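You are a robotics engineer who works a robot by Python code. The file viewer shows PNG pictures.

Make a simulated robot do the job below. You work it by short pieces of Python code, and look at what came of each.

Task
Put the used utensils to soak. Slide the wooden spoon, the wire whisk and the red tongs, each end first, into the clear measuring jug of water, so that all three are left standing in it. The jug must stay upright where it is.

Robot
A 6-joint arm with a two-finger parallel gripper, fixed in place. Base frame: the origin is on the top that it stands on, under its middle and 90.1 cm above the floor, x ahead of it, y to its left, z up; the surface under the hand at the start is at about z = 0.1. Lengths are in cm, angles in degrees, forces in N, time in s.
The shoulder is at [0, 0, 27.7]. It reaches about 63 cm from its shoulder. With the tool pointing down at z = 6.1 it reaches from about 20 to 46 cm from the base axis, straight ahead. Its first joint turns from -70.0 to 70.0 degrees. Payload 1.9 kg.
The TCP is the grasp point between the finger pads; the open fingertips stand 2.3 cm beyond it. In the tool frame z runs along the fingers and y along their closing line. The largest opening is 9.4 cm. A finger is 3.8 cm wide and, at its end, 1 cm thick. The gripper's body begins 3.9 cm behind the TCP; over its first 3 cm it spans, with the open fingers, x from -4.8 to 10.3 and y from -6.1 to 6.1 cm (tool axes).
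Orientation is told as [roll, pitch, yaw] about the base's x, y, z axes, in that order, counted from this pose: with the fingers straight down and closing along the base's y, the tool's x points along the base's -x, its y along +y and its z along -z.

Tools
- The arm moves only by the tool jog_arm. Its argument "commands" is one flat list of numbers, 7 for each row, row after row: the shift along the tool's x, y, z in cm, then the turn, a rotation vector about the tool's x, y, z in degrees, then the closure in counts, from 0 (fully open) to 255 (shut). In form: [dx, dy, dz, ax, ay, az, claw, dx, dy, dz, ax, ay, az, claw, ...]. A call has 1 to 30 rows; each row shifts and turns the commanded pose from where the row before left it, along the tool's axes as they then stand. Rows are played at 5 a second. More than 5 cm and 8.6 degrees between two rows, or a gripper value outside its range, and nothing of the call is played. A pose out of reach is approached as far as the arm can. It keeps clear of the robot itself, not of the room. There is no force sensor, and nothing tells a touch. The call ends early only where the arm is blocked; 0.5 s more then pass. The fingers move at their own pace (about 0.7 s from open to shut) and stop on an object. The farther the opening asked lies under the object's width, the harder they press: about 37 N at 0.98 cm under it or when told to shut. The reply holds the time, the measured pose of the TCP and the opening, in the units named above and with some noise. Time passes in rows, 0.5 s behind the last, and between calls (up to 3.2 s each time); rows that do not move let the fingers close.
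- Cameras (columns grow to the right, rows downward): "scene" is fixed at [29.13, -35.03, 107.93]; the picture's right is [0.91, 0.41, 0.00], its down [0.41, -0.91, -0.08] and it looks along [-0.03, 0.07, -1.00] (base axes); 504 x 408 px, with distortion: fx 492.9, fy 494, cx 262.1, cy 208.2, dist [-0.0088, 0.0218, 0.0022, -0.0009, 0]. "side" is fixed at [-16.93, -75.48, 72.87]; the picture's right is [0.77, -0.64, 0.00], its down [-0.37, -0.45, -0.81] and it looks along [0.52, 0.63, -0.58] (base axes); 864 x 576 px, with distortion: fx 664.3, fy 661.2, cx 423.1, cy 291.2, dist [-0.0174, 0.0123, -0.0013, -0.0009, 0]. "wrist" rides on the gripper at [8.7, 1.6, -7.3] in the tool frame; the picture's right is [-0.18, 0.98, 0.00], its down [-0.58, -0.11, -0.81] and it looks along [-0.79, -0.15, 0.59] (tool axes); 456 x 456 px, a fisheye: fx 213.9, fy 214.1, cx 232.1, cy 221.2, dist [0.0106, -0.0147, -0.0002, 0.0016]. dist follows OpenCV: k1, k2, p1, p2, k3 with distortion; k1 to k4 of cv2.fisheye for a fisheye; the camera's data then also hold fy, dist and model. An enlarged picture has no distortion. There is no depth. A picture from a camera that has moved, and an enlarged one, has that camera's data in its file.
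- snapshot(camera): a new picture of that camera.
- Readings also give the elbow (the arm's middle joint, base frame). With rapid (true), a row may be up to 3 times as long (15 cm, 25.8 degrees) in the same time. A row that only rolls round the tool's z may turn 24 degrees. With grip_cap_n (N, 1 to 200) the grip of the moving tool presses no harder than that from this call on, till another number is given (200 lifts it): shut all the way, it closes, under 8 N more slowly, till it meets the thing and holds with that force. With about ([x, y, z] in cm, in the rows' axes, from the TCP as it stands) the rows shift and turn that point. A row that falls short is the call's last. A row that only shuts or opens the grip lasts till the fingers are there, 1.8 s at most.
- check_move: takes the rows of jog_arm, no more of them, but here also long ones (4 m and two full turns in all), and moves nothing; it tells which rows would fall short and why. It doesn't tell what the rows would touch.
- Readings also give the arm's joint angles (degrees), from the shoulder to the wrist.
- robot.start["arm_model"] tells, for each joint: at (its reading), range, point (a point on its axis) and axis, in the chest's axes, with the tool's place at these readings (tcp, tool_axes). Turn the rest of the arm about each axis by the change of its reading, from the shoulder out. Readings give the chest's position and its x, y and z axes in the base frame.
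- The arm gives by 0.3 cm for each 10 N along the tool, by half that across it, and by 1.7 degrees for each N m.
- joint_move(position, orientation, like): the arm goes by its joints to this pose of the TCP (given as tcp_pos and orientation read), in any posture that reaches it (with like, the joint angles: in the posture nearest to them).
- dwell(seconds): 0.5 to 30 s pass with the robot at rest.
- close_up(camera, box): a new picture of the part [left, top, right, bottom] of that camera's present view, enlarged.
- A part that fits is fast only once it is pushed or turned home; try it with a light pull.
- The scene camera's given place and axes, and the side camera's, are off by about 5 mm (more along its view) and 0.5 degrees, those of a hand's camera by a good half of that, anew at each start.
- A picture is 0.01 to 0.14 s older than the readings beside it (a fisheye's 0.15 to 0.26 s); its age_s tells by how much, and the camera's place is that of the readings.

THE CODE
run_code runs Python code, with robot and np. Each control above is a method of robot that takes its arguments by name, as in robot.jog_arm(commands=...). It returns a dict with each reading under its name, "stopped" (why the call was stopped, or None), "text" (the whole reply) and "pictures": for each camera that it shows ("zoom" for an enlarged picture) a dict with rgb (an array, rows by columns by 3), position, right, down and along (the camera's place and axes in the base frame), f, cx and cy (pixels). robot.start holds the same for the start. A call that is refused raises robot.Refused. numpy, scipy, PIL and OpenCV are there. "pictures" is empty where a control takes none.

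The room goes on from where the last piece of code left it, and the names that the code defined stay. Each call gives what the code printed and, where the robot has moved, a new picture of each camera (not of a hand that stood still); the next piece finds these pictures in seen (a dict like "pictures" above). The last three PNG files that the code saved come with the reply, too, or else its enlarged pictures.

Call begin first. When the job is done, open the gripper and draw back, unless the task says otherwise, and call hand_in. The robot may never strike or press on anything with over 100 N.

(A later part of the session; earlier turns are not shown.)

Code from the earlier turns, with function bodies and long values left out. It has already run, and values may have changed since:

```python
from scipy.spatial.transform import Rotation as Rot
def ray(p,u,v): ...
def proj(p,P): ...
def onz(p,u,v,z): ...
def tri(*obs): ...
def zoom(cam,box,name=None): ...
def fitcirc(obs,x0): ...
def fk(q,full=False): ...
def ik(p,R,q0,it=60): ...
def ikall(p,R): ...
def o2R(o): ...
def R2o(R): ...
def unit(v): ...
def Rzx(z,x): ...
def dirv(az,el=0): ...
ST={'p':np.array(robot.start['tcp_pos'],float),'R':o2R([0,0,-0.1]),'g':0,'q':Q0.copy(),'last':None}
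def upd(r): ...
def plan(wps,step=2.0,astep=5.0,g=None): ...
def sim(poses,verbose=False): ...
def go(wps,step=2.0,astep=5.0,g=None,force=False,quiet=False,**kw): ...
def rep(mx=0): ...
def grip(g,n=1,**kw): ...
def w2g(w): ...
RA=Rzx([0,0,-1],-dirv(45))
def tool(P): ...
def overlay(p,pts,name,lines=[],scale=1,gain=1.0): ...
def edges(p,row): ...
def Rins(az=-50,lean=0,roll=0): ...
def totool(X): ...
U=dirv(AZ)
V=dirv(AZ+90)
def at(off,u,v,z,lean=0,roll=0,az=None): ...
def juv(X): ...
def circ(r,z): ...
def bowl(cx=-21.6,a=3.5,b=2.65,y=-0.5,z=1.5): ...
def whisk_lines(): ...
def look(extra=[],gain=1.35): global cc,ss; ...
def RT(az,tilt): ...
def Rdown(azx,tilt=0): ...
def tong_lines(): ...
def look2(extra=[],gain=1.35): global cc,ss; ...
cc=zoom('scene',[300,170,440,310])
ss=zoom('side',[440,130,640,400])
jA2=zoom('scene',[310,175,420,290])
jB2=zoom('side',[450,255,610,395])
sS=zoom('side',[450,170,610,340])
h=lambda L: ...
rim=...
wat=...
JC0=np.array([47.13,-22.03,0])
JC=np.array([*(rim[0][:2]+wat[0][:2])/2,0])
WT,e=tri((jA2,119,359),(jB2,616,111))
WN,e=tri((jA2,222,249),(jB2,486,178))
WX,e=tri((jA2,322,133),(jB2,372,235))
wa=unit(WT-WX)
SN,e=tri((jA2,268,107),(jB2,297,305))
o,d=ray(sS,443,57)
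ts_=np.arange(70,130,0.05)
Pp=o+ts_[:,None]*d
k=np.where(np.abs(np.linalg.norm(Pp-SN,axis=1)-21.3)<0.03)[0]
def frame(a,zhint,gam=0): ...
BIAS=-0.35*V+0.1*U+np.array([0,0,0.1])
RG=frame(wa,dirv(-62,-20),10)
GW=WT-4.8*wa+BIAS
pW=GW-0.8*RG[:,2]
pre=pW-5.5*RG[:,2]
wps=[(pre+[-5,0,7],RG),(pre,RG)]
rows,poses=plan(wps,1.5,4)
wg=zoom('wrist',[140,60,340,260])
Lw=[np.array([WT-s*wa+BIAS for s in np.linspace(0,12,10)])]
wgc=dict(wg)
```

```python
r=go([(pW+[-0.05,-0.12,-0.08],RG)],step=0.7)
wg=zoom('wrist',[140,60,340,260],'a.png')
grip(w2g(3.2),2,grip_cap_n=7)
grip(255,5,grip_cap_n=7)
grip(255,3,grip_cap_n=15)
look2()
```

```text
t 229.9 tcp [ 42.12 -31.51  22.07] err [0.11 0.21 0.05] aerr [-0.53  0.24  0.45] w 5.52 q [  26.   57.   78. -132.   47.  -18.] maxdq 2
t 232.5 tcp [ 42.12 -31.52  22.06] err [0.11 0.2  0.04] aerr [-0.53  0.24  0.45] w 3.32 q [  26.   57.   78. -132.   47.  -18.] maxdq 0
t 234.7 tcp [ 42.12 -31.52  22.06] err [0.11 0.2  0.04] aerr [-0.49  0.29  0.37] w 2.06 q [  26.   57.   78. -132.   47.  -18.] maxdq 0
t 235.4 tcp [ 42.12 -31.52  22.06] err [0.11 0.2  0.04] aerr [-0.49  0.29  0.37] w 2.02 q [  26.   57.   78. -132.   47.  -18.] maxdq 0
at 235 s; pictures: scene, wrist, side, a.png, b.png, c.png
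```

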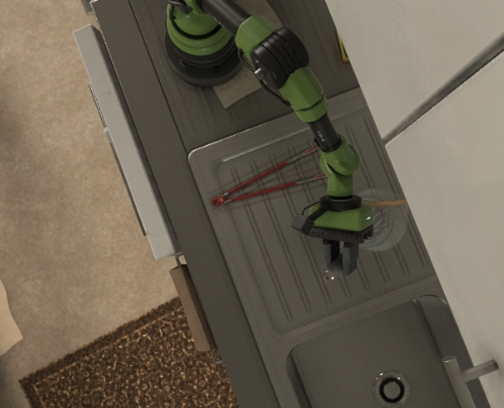

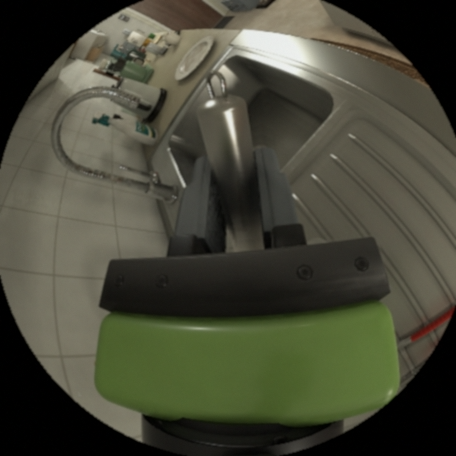

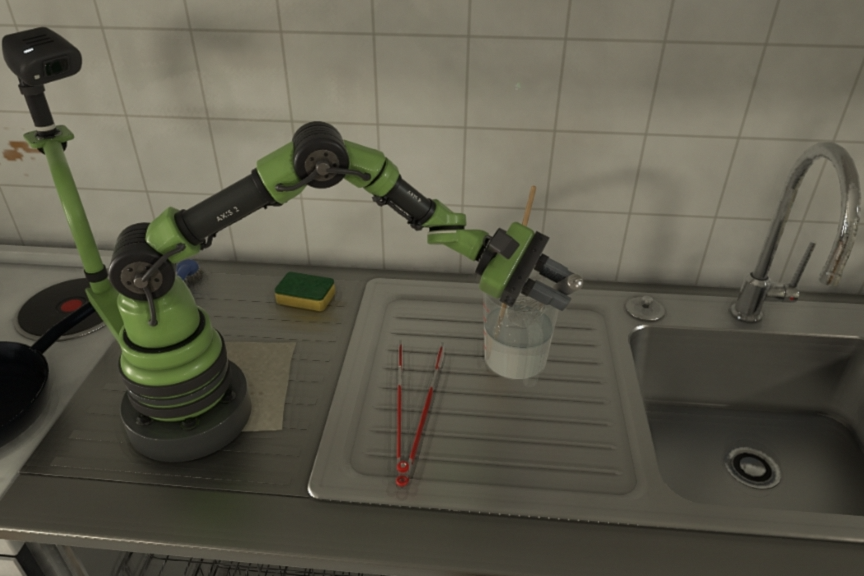

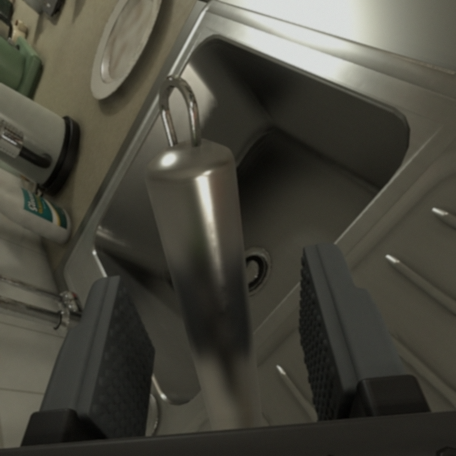

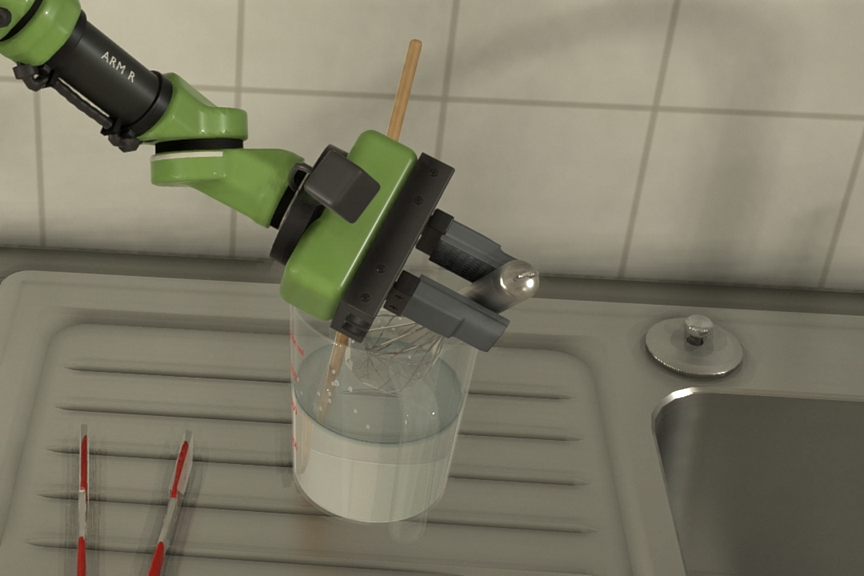

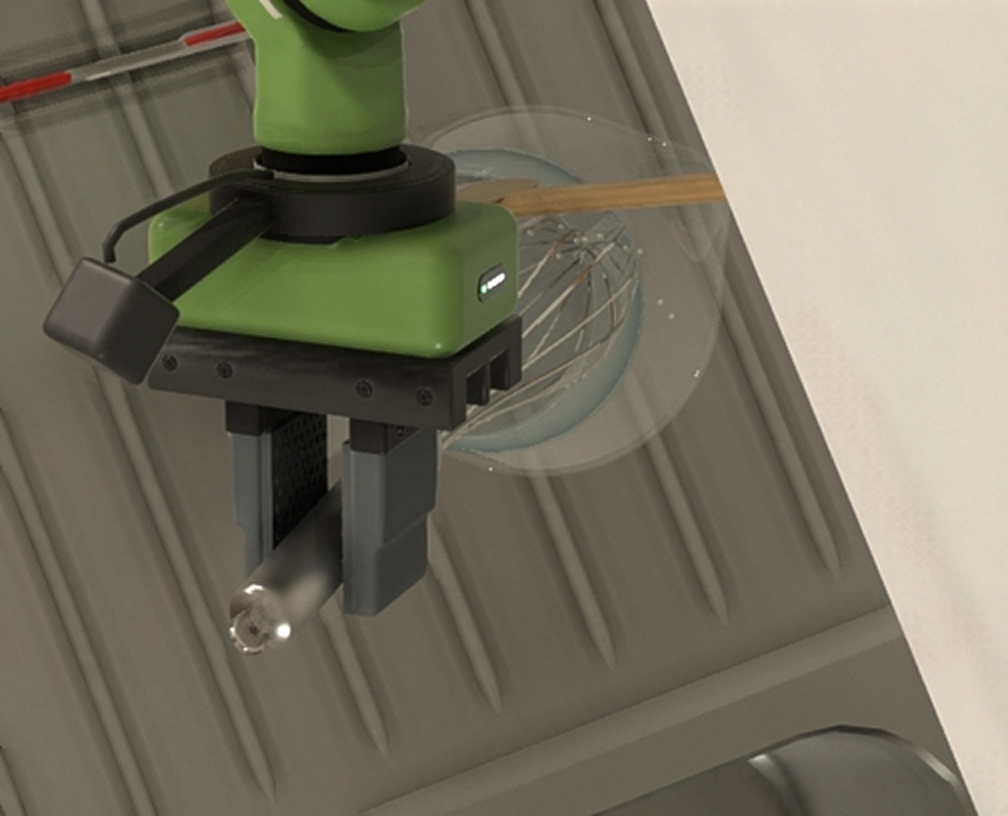

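```python
grip(255,2,grip_cap_n=22)
WP2=(WT-22.1*wa-ST['mp'])@ST['mR']; at_=wa@ST['mR']; print(WP2,at_)
gam=np.degrees(np.arctan2(at_[2],at_[0])); print(gam)
def wpose(u,v,z,lean,laz,zaz):
    a=dirv(laz,90-lean); R=frame(a,dirv(zaz,-lean*np.cos(np.radians(laz-zaz))),gam)
    return (JC+u*U+v*V+[0,0,z]-R@WP2,R)
def wl2():
    b=unit(np.cross(at_,[0,0,1.])); c=np.cross(at_,b); t=np.linspace(0,2*np.pi,40)[:,None]
    return [tool(WP2+2.67*(np.cos(t)*b+np.sin(t)*c)), tool([WP2-5.3*at_,WP2+22*at_]),circ(5.93,14.1)]
wps=[wpose(0.7,0.5,9.8,38,-114,-62),wpose(0.9,0.1,9.6,28,-100,-62),wpose(1.0,0,9,20,-78,-60),wpose(1.0,0,7.2,19,-58,-56)]
rows,poses=plan(wps,0.6,1.5); print(sim(poses),len(rows))
for p,R in poses[::4]:
    w=p+R@WP2; a=R@at_; rimpt=w+a*(14.1-w[2])/a[2]; print(juv(w),'tip',juv(w-5.3*a),'r at rim %.1f'%np.hypot(*juv(rimpt)[:2]))
r=go(wps,step=0.6,astep=1.5)
look2(wl2())
```

```text
t 235.9 tcp [ 42.12 -31.52  22.06] err [0.11 0.2  0.04] aerr [-0.49  0.29  0.37] w 2.01 q [  26.   57.   78. -132.   47.  -18.] maxdq 0
[-17.24  -0.32  -2.34] [0.98 0.01 0.18]
10.136263345822018
(True, np.float64(3.1082394322709916), array([  17.69,   66.38,   57.62, -129.69,   50.44,  -61.33])) 29
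[0.57 0.99 9.58] tip [-0.99  4.32  5.77] r at rim 3.8
[0.7 0.5 9.8] tip [-0.81  3.43  5.65] r at rim 3.4
[0.76 0.37 9.63] tip [-0.83  2.86  5.22] r at rim 3.2
[0.86 0.16 9.59] tip [-0.77  2.18  4.97] r at rim 3.1
[0.89 0.09 9.33] tip [-0.76  1.65  4.54] r at rim 2.9
[0.95 0.04 9.08] tip [-0.69  1.13  4.16] r at rim 2.8
[0.98 0.   8.38] tip [-0.68  0.65  3.39] r at rim 3.0
[1.  0.  7.2] tip [-0.71  0.24  2.19] r at rim 3.4
t 242.3 tcp [ 49.88 -26.39  23.85] err [-0.02  0.3  -0.02] aerr [-0.25  0.26  0.49] w 2.03 q [  18.   66.   59. -131.   51.  -61.] maxdq 3
at 242 s; pictures: scene, wrist, side, b.png, c.png
```

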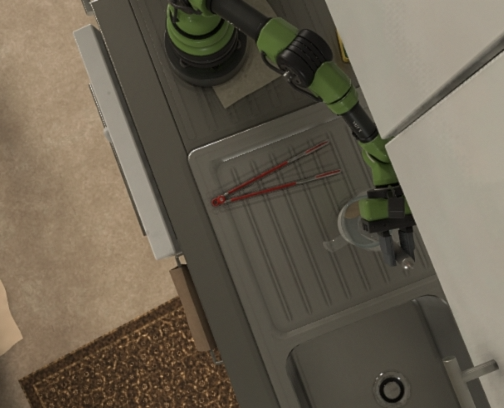

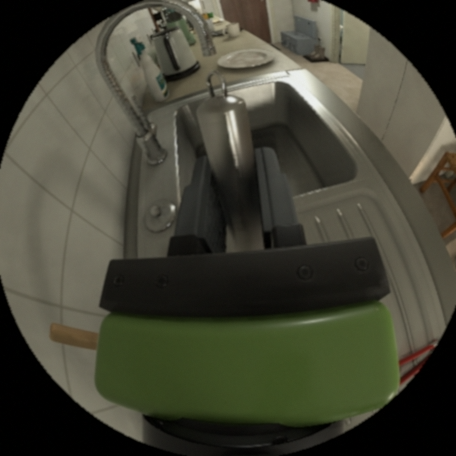

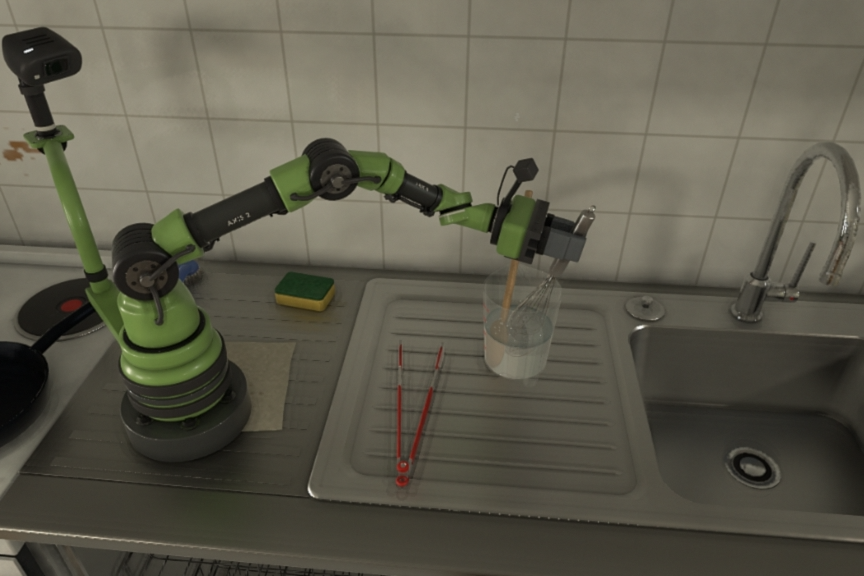

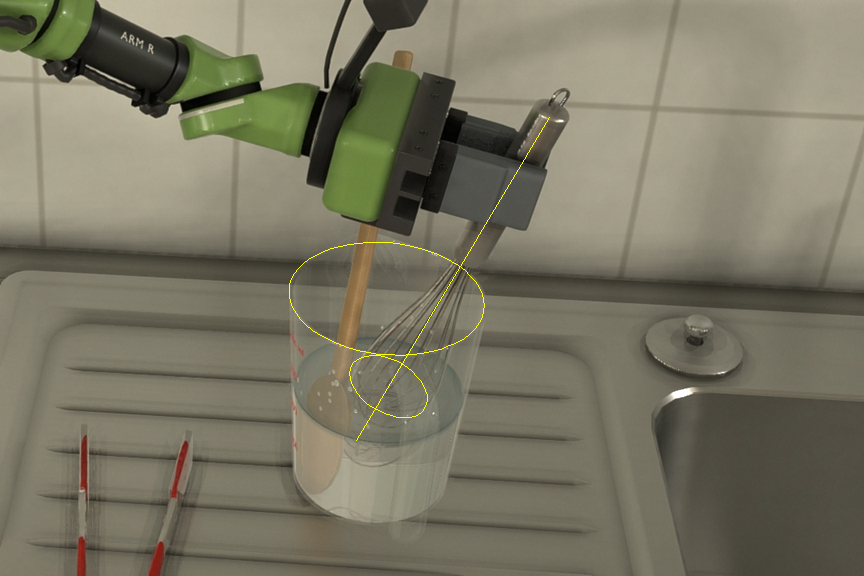

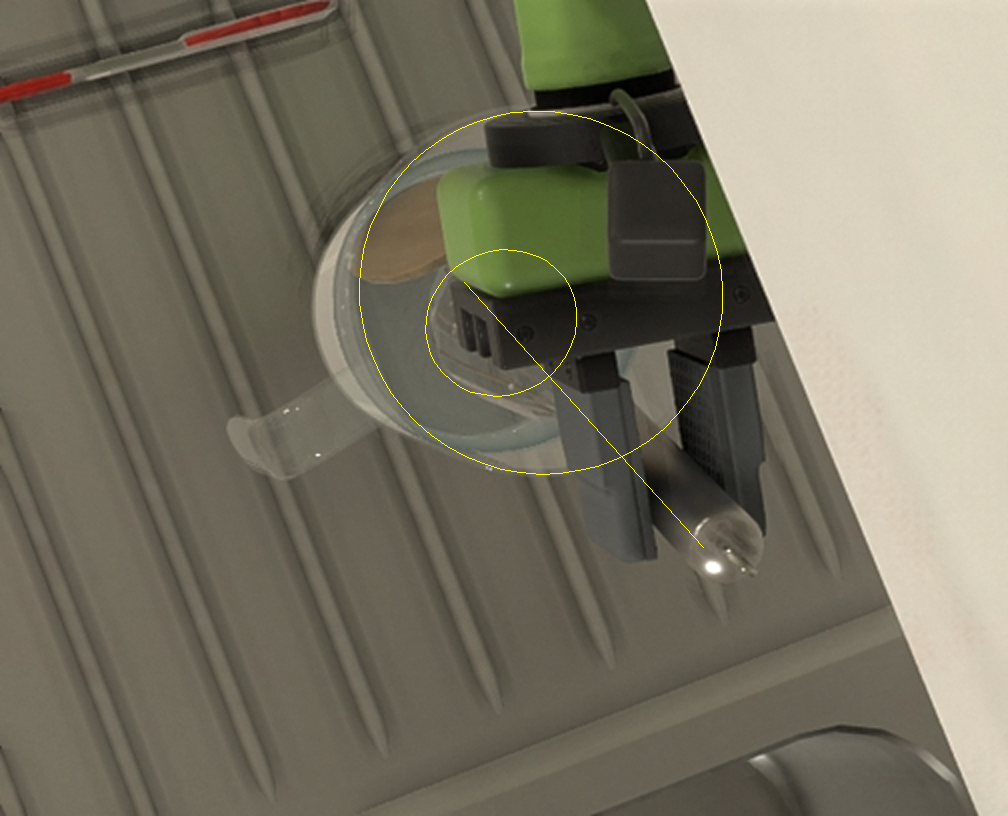

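```python
r=go([wpose(1.6,-0.4,6.8,16,-57,-56),wpose(1.6,-0.4,5.75,16,-57,-56)],step=0.3,astep=1)
s_a=zoom('side',[440,170,640,400],'a.png')
r=go([wpose(0.8,-0.4,5.55,22,-57,-55)],step=0.25,astep=0.7)
look2(wl2())
```

```text
t 244.4 tcp [ 49.59 -26.45  22.67] err [0.03 0.17 0.01] aerr [-0.57  0.36  0.29] w 2.03 q [  17.   68.   60. -138.   56.  -56.] maxdq 2
t 246.6 tcp [ 50.15 -27.28  21.96] err [0.14 0.18 0.02] aerr [-0.68  0.35  0.28] w 2.03 q [  19.   69.   55. -128.   46.  -62.] maxdq 2
at 247 s; pictures: scene, wrist, side, a.png, b.png, c.png
```

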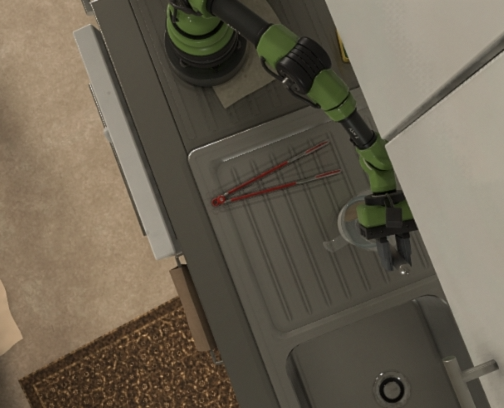

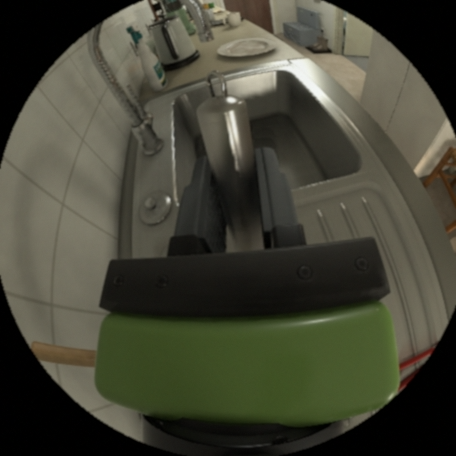

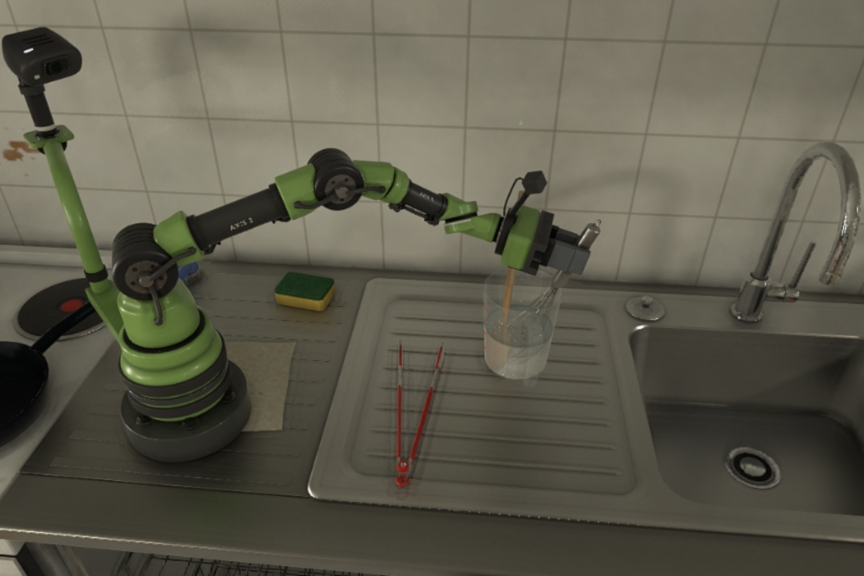

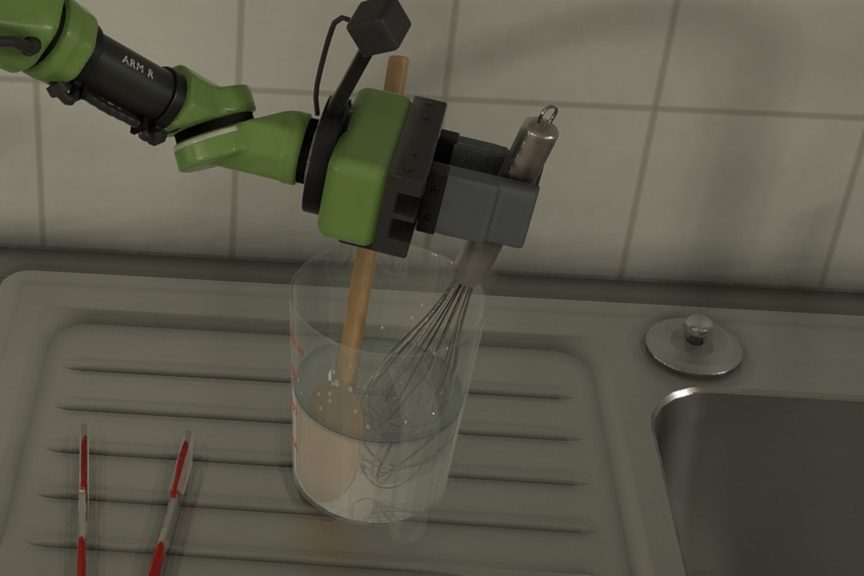

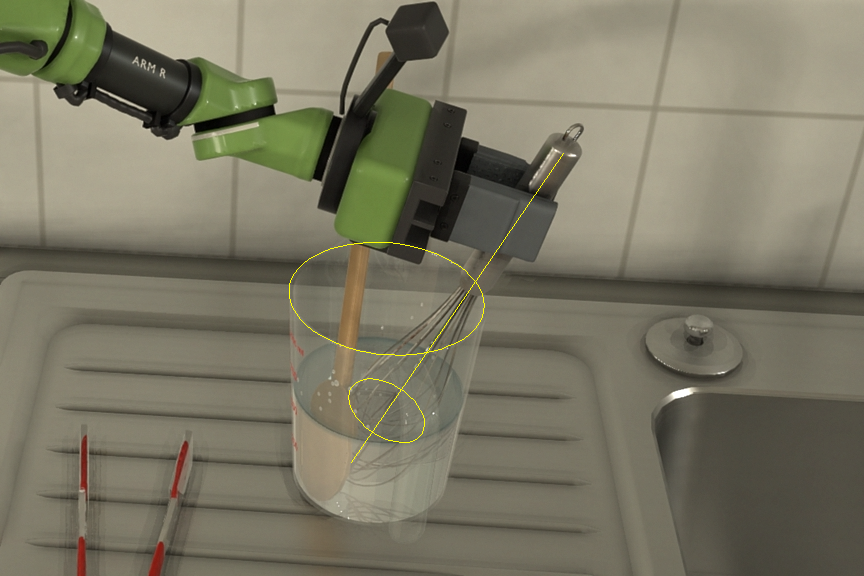

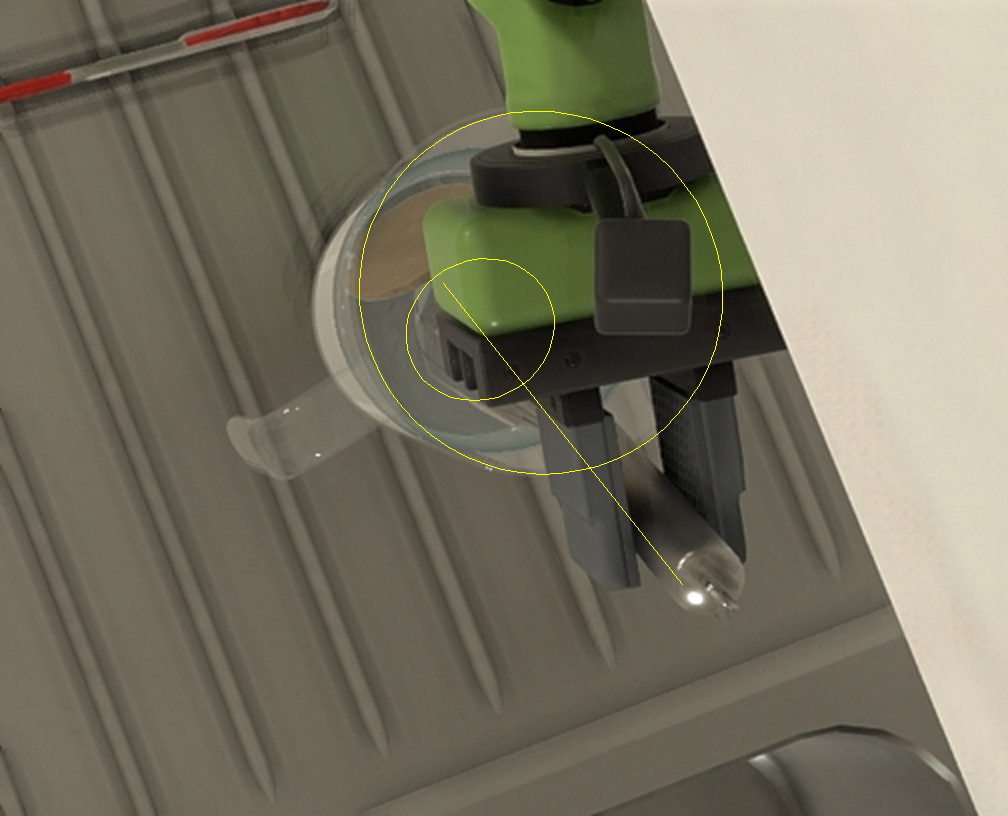

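```python
r=go([wpose(0.3,-0.55,5.25,24.5,-57,-55)],step=0.2,astep=0.6)
grip(255,2,grip_cap_n=10); grip(255,2,grip_cap_n=4)
grip(w2g(2.6),4)
r=robot.dwell(seconds=1.5); upd(r)
look2(wl2())
```

```text
t 248.1 tcp [ 50.08 -27.42  21.3 ] err [ 0.11  0.33 -0.06] aerr [-0.36  0.25  0.3 ] w 2.03 q [  19.   69.   54. -123.   44.  -64.] maxdq 1
t 248.6 tcp [ 50.08 -27.41  21.3 ] err [ 0.11  0.34 -0.06] aerr [-0.36  0.25  0.2 ] w 2.04 q [  19.   69.   54. -123.   44.  -64.] maxdq 0
t 249.1 tcp [ 50.09 -27.42  21.29] err [ 0.12  0.33 -0.07] aerr [-0.34  0.21  0.29] w 2.06 q [  19.   69.   54. -123.   44.  -64.] maxdq 0
t 250.7 tcp [ 50.1  -27.42  21.3 ] err [ 0.13  0.33 -0.06] aerr [-0.25  0.26  0.19] w 2.69 q [  19.   69.   54. -123.   44.  -64.] maxdq 0
at 253 s; pictures: scene, wrist, side, b.png, c.png
```

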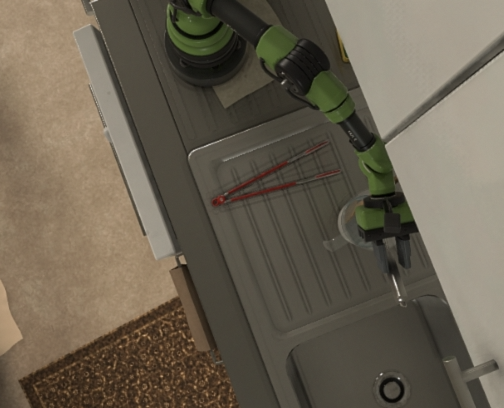

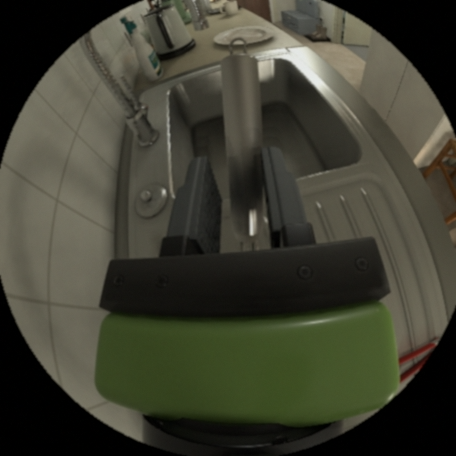

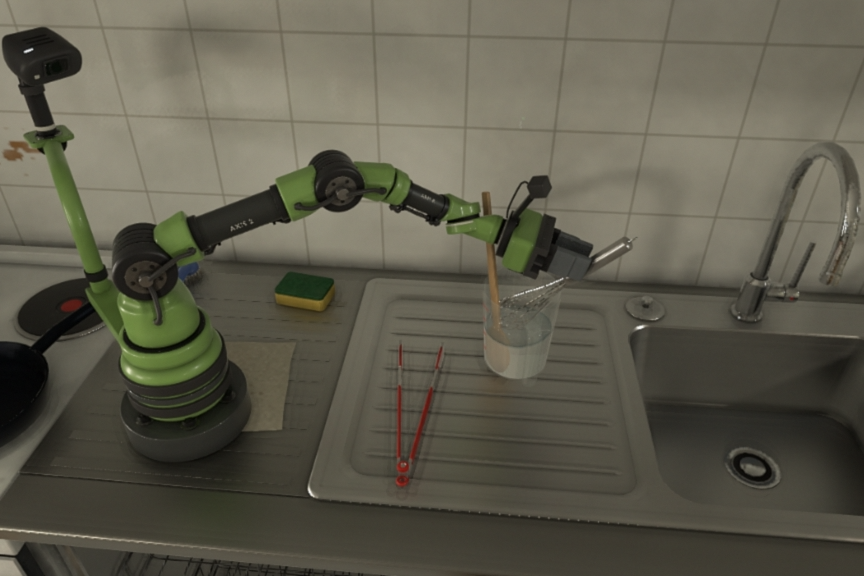

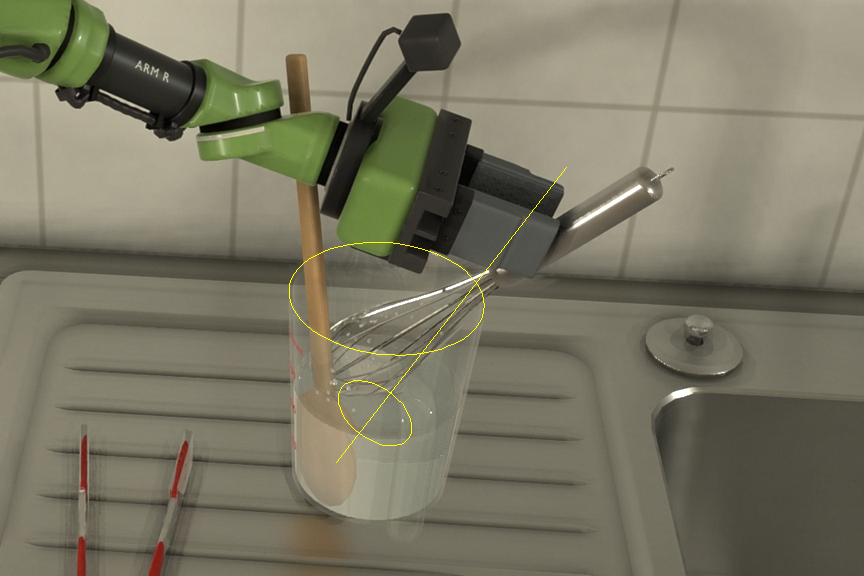

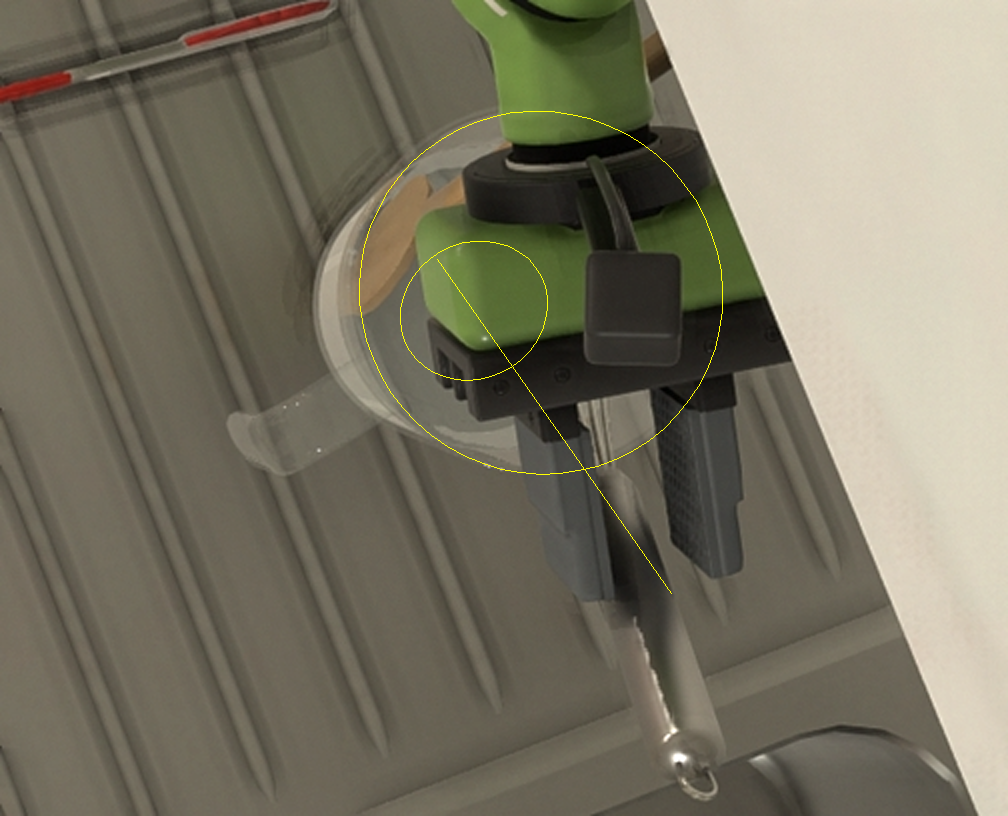

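```python
print('before: top',juv(tool(WP2+22.1*at_)[0]),'neck',juv(tool(WP2+10.5*at_)[0]))
c1=zoom('scene',[330,185,440,320]); overlay(c1,[],'a.png',gain=1.5,scale=2)
s1=zoom('side',[470,220,650,390]); overlay(s1,[],'b.png',gain=1.5)
w1_=zoom('wrist',[150,20,330,260]); overlay(w1_,[],'c.png',gain=1.3,scale=2)
A2,e=tri((cc,345,381),(ss,651,184)); print('whisk top',juv(A2),e,totool(A2))
B2,e=tri((cc,305,238),(ss,496,277)); print('whisk neck',juv(B2),e,totool(B2))
d=unit(A2-B2); print('lean',np.degrees(np.arccos(d[2])),'az',np.degrees(np.arctan2(d[1],d[0])),'len',np.linalg.norm(A2-B2),'widest',juv(A2-22.1*d),'tip',juv(A2-27.4*d))
```

```text
before: top [ 9.23 -1.26 25.29] neck [ 4.45 -0.79 14.73]
whisk top [13.86 -1.95 25.15] [0.09, 0.09] [5.53 0.35 6.1 ]
whisk neck [ 6.29  0.1  16.39] [0.08, 0.08] [-4.86 -1.21  0.84]
lean 41.819777345607214 az -67.09897242754111 len 11.754509772848884 widest [-0.37  1.89  8.68] tip [-3.78  2.81  4.73]
at 253 s; pictures: a.png, b.png, c.png
```

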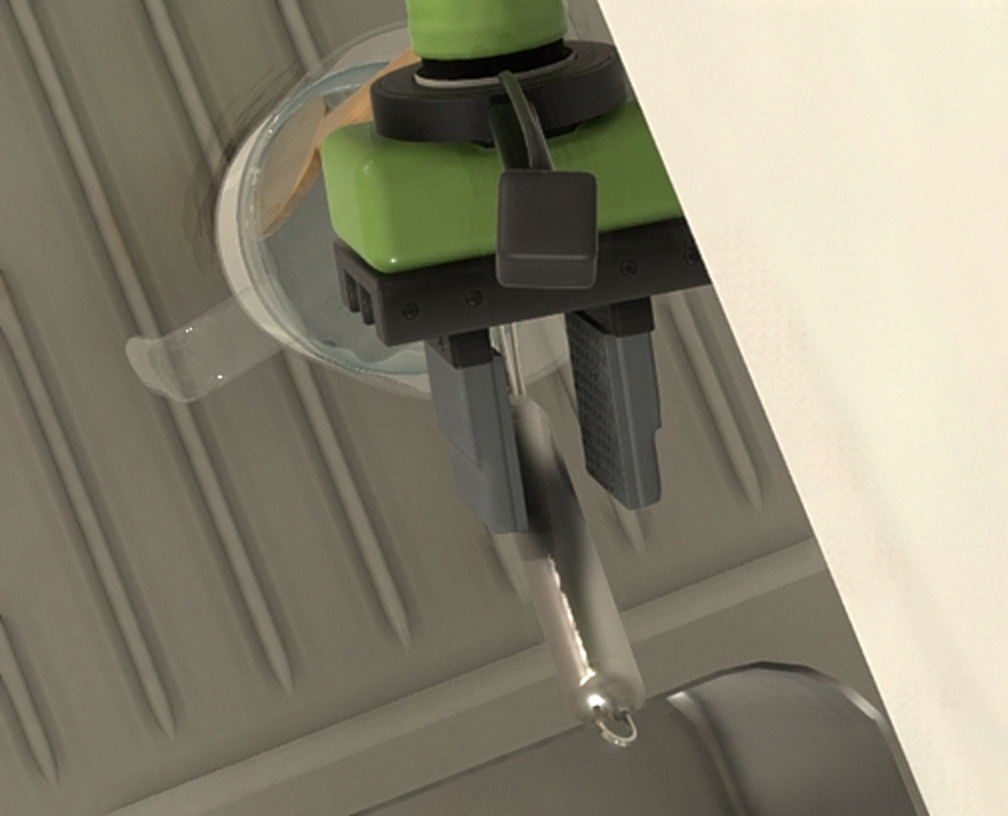

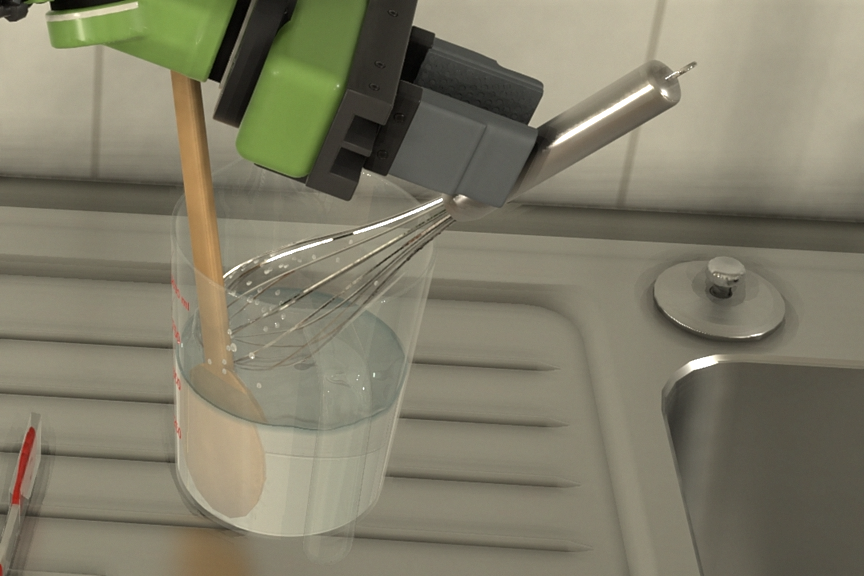

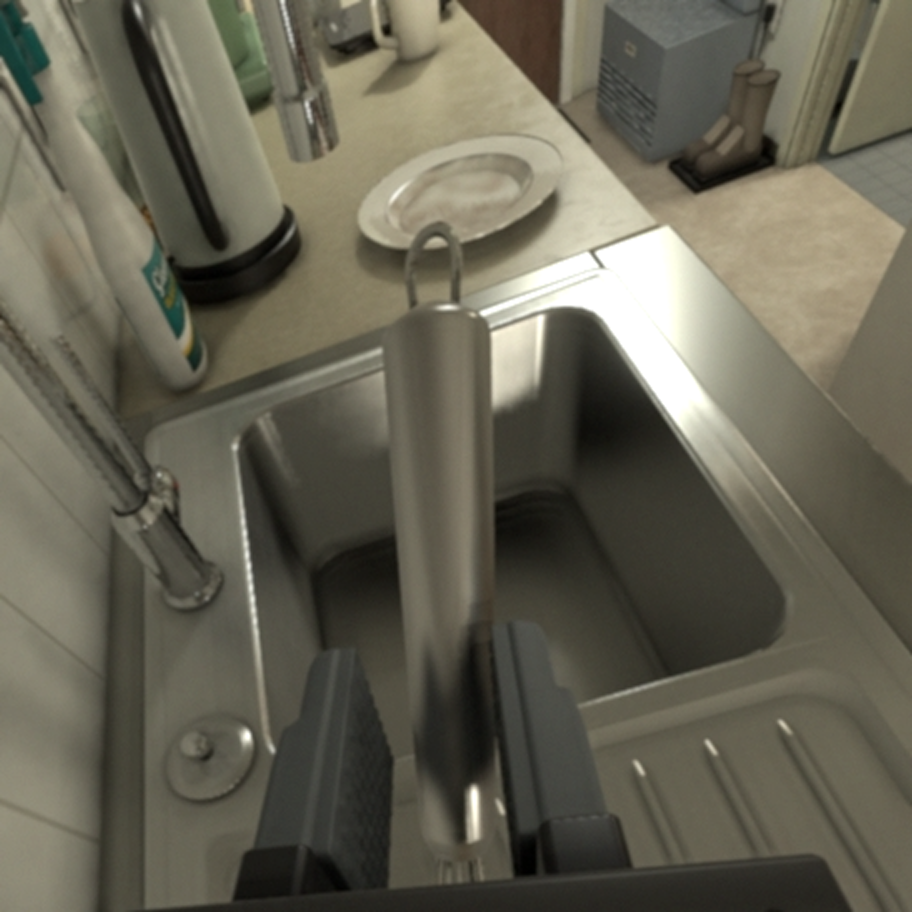

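```python
for w in (3.1,3.6,4.2,5.0):
    grip(w2g(w),2,grip_cap_n=6)
p0=ST['p'].copy();Rc=ST['R'].copy()
r=go([(p0-2.5*Rc[:,2]+[0,0,2.5],Rc),(p0-4*Rc[:,2]+[0,0,10]-2*V,Rc)],step=0.6)
r=go([([31,-23,38],Rins(-58,8))],step=1.5,astep=3)
look2([circ(5.93,14.1)])
```

```text
t 253.9 tcp [ 50.1  -27.42  21.3 ] err [ 0.13  0.33 -0.06] aerr [-0.25  0.26  0.19] w 3.1 q [  19.   69.   54. -123.   44.  -64.] maxdq 0
t 254.8 tcp [ 50.1  -27.42  21.3 ] err [ 0.13  0.33 -0.06] aerr [-0.25  0.26  0.19] w 3.6 q [  19.   69.   54. -123.   44.  -64.] maxdq 0
t 255.6 tcp [ 50.1  -27.42  21.3 ] err [ 0.13  0.33 -0.06] aerr [-0.25  0.26  0.19] w 4.21 q [  19.   69.   54. -123.   44.  -64.] maxdq 0
t 256.4 tcp [ 50.1  -27.42  21.3 ] err [ 0.13  0.33 -0.06] aerr [-0.25  0.26  0.19] w 5.0 q [  19.   69.   54. -123.   44.  -64.] maxdq 0
t 261.1 tcp [ 46.24 -25.56  32.3 ] err [ 0.06  0.24 -0.06] aerr [-0.34  0.21  0.29] w 5.0 q [  18.   45.   74. -117.   43.  -71.] maxdq 2
t 263.7 tcp [ 30.88 -22.83  38.01] err [-0.12  0.17  0.01] aerr [-0.39  0.4   0.44] w 5.0 q [  22.   11.  122. -143.   55.  -51.] maxdq 6
at 264 s; pictures: scene, wrist, side, b.png, c.png
```

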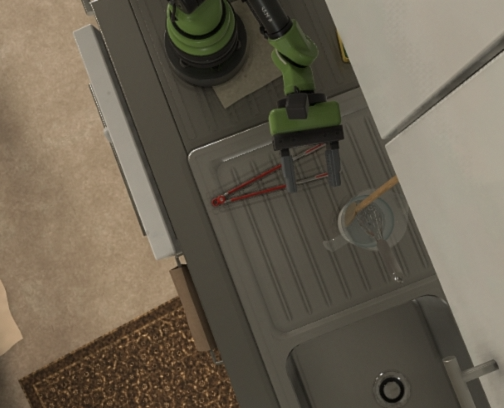

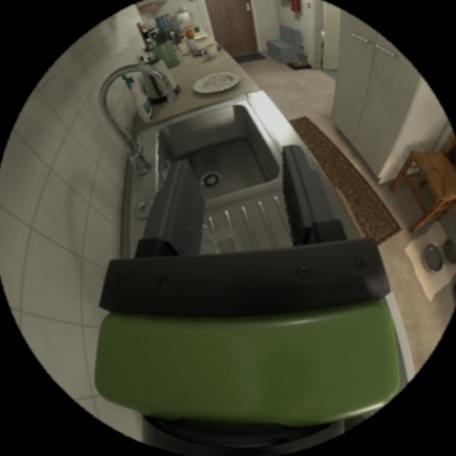

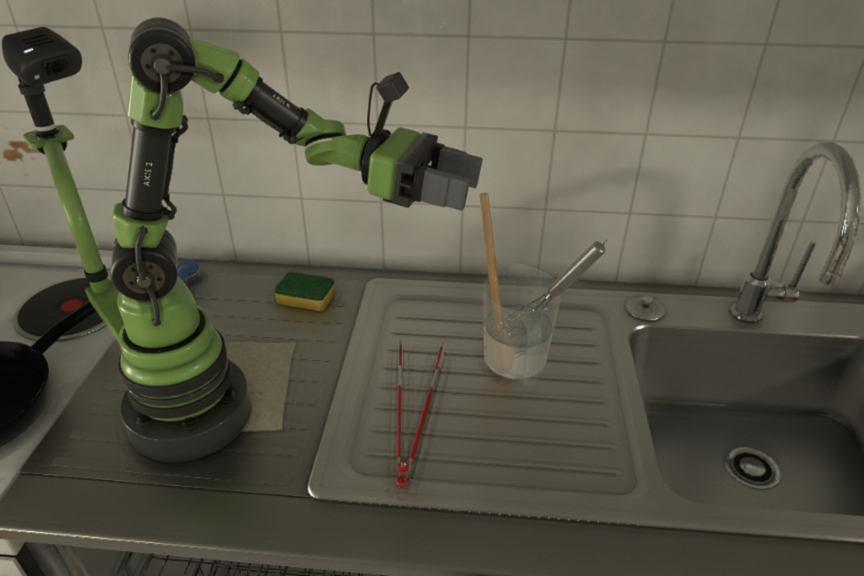

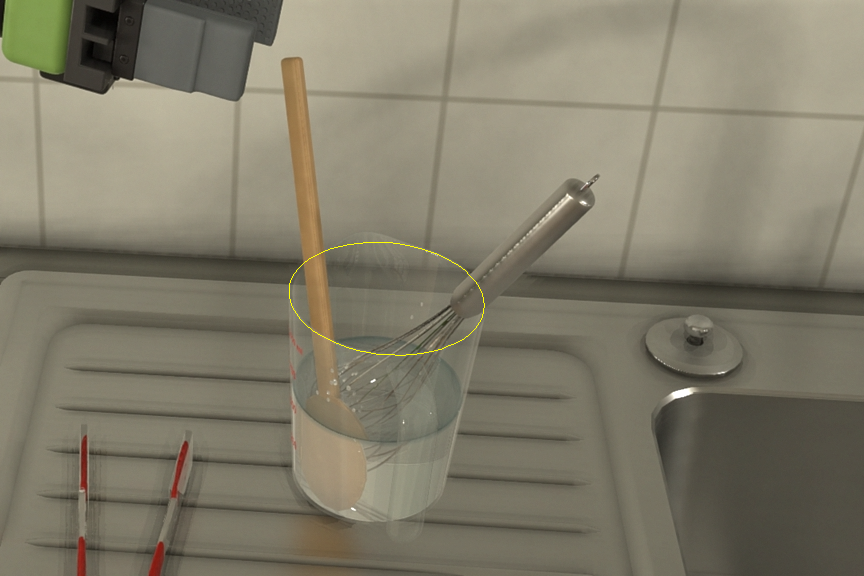

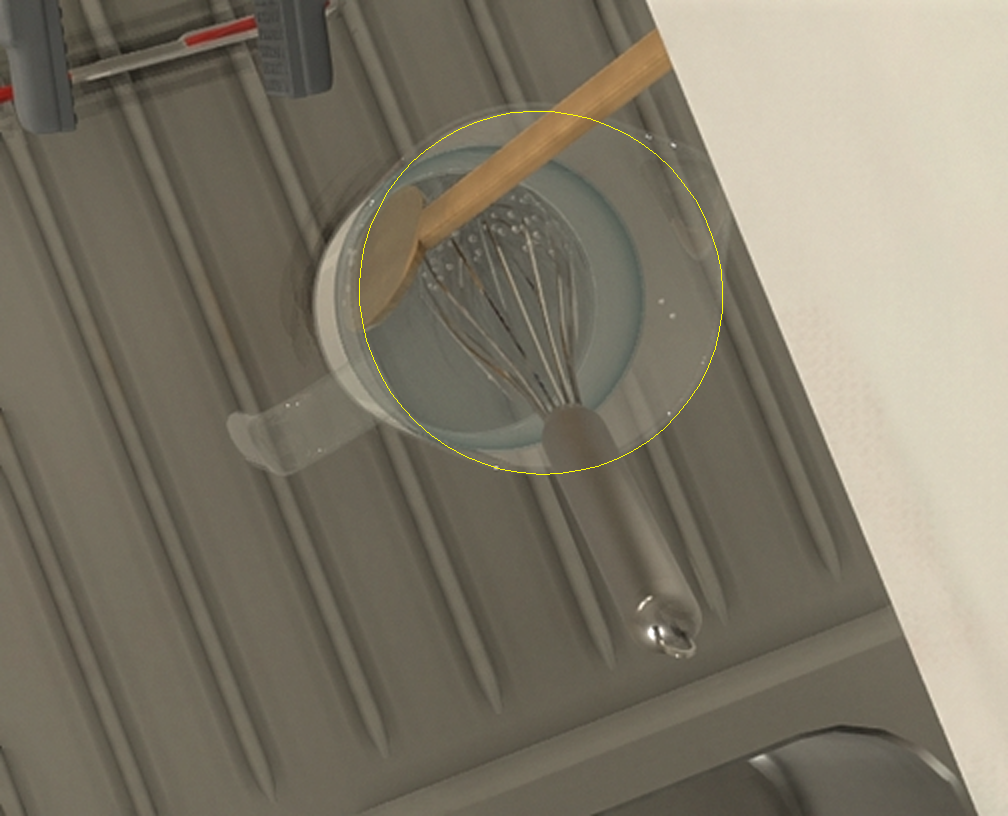

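```python
r=robot.dwell(seconds=3); upd(r)
c1=zoom('scene',[325,170,425,295]); overlay(c1,[],'a.png',gain=1.5,scale=2)
s1=zoom('side',[465,230,620,390]); overlay(s1,[],'b.png',gain=1.5)
A2,e=tri((cc,333,314),(ss,581,193)); print('whisk top',juv(A2),e)
B2,e=tri((cc,284,211),(ss,462,308)); print('whisk neck',juv(B2),e)
d=unit(A2-B2); print('lean',np.degrees(np.arccos(d[2])),'az',np.degrees(np.arctan2(d[1],d[0])),'len',np.linalg.norm(A2-B2),'widest',juv(A2-22.1*d),'tip',juv(A2-27.4*d))
SN,e=tri((cc,212,116),(ss,328,400)); print('spoon neck',juv(SN),e)
o,dd=ray(ss,291,60); ts_=np.arange(70,130,0.1); Pp=o+ts_[:,None]*dd; dist=np.linalg.norm(Pp-SN,axis=1)
uv=proj(cc,Pp); ln=unit(np.array([330-212,25-116])); res=(uv-[212,116])@np.array([-ln[1],ln[0]]); k=np.argmin(np.abs(res)); STP=Pp[k]; print('spoon top',juv(STP),dist[k])
```

```text
whisk top [10.28 -1.25 23.65] [0.04, 0.04]
whisk neck [ 4.5  -0.2  14.03] [0.15, 0.15]
lean 31.404306685048056 az -62.300527191944965 len 11.271082467979728 widest [-1.05  0.81  4.79] tip [-3.77  1.3   0.26]
spoon neck [-2.9  -1.67  6.7 ] [0.06, 0.06]
spoon top [-7.31  5.47 26.59] 21.584052378214846
at 267 s; pictures: scene, wrist, side, a.png, b.png
```

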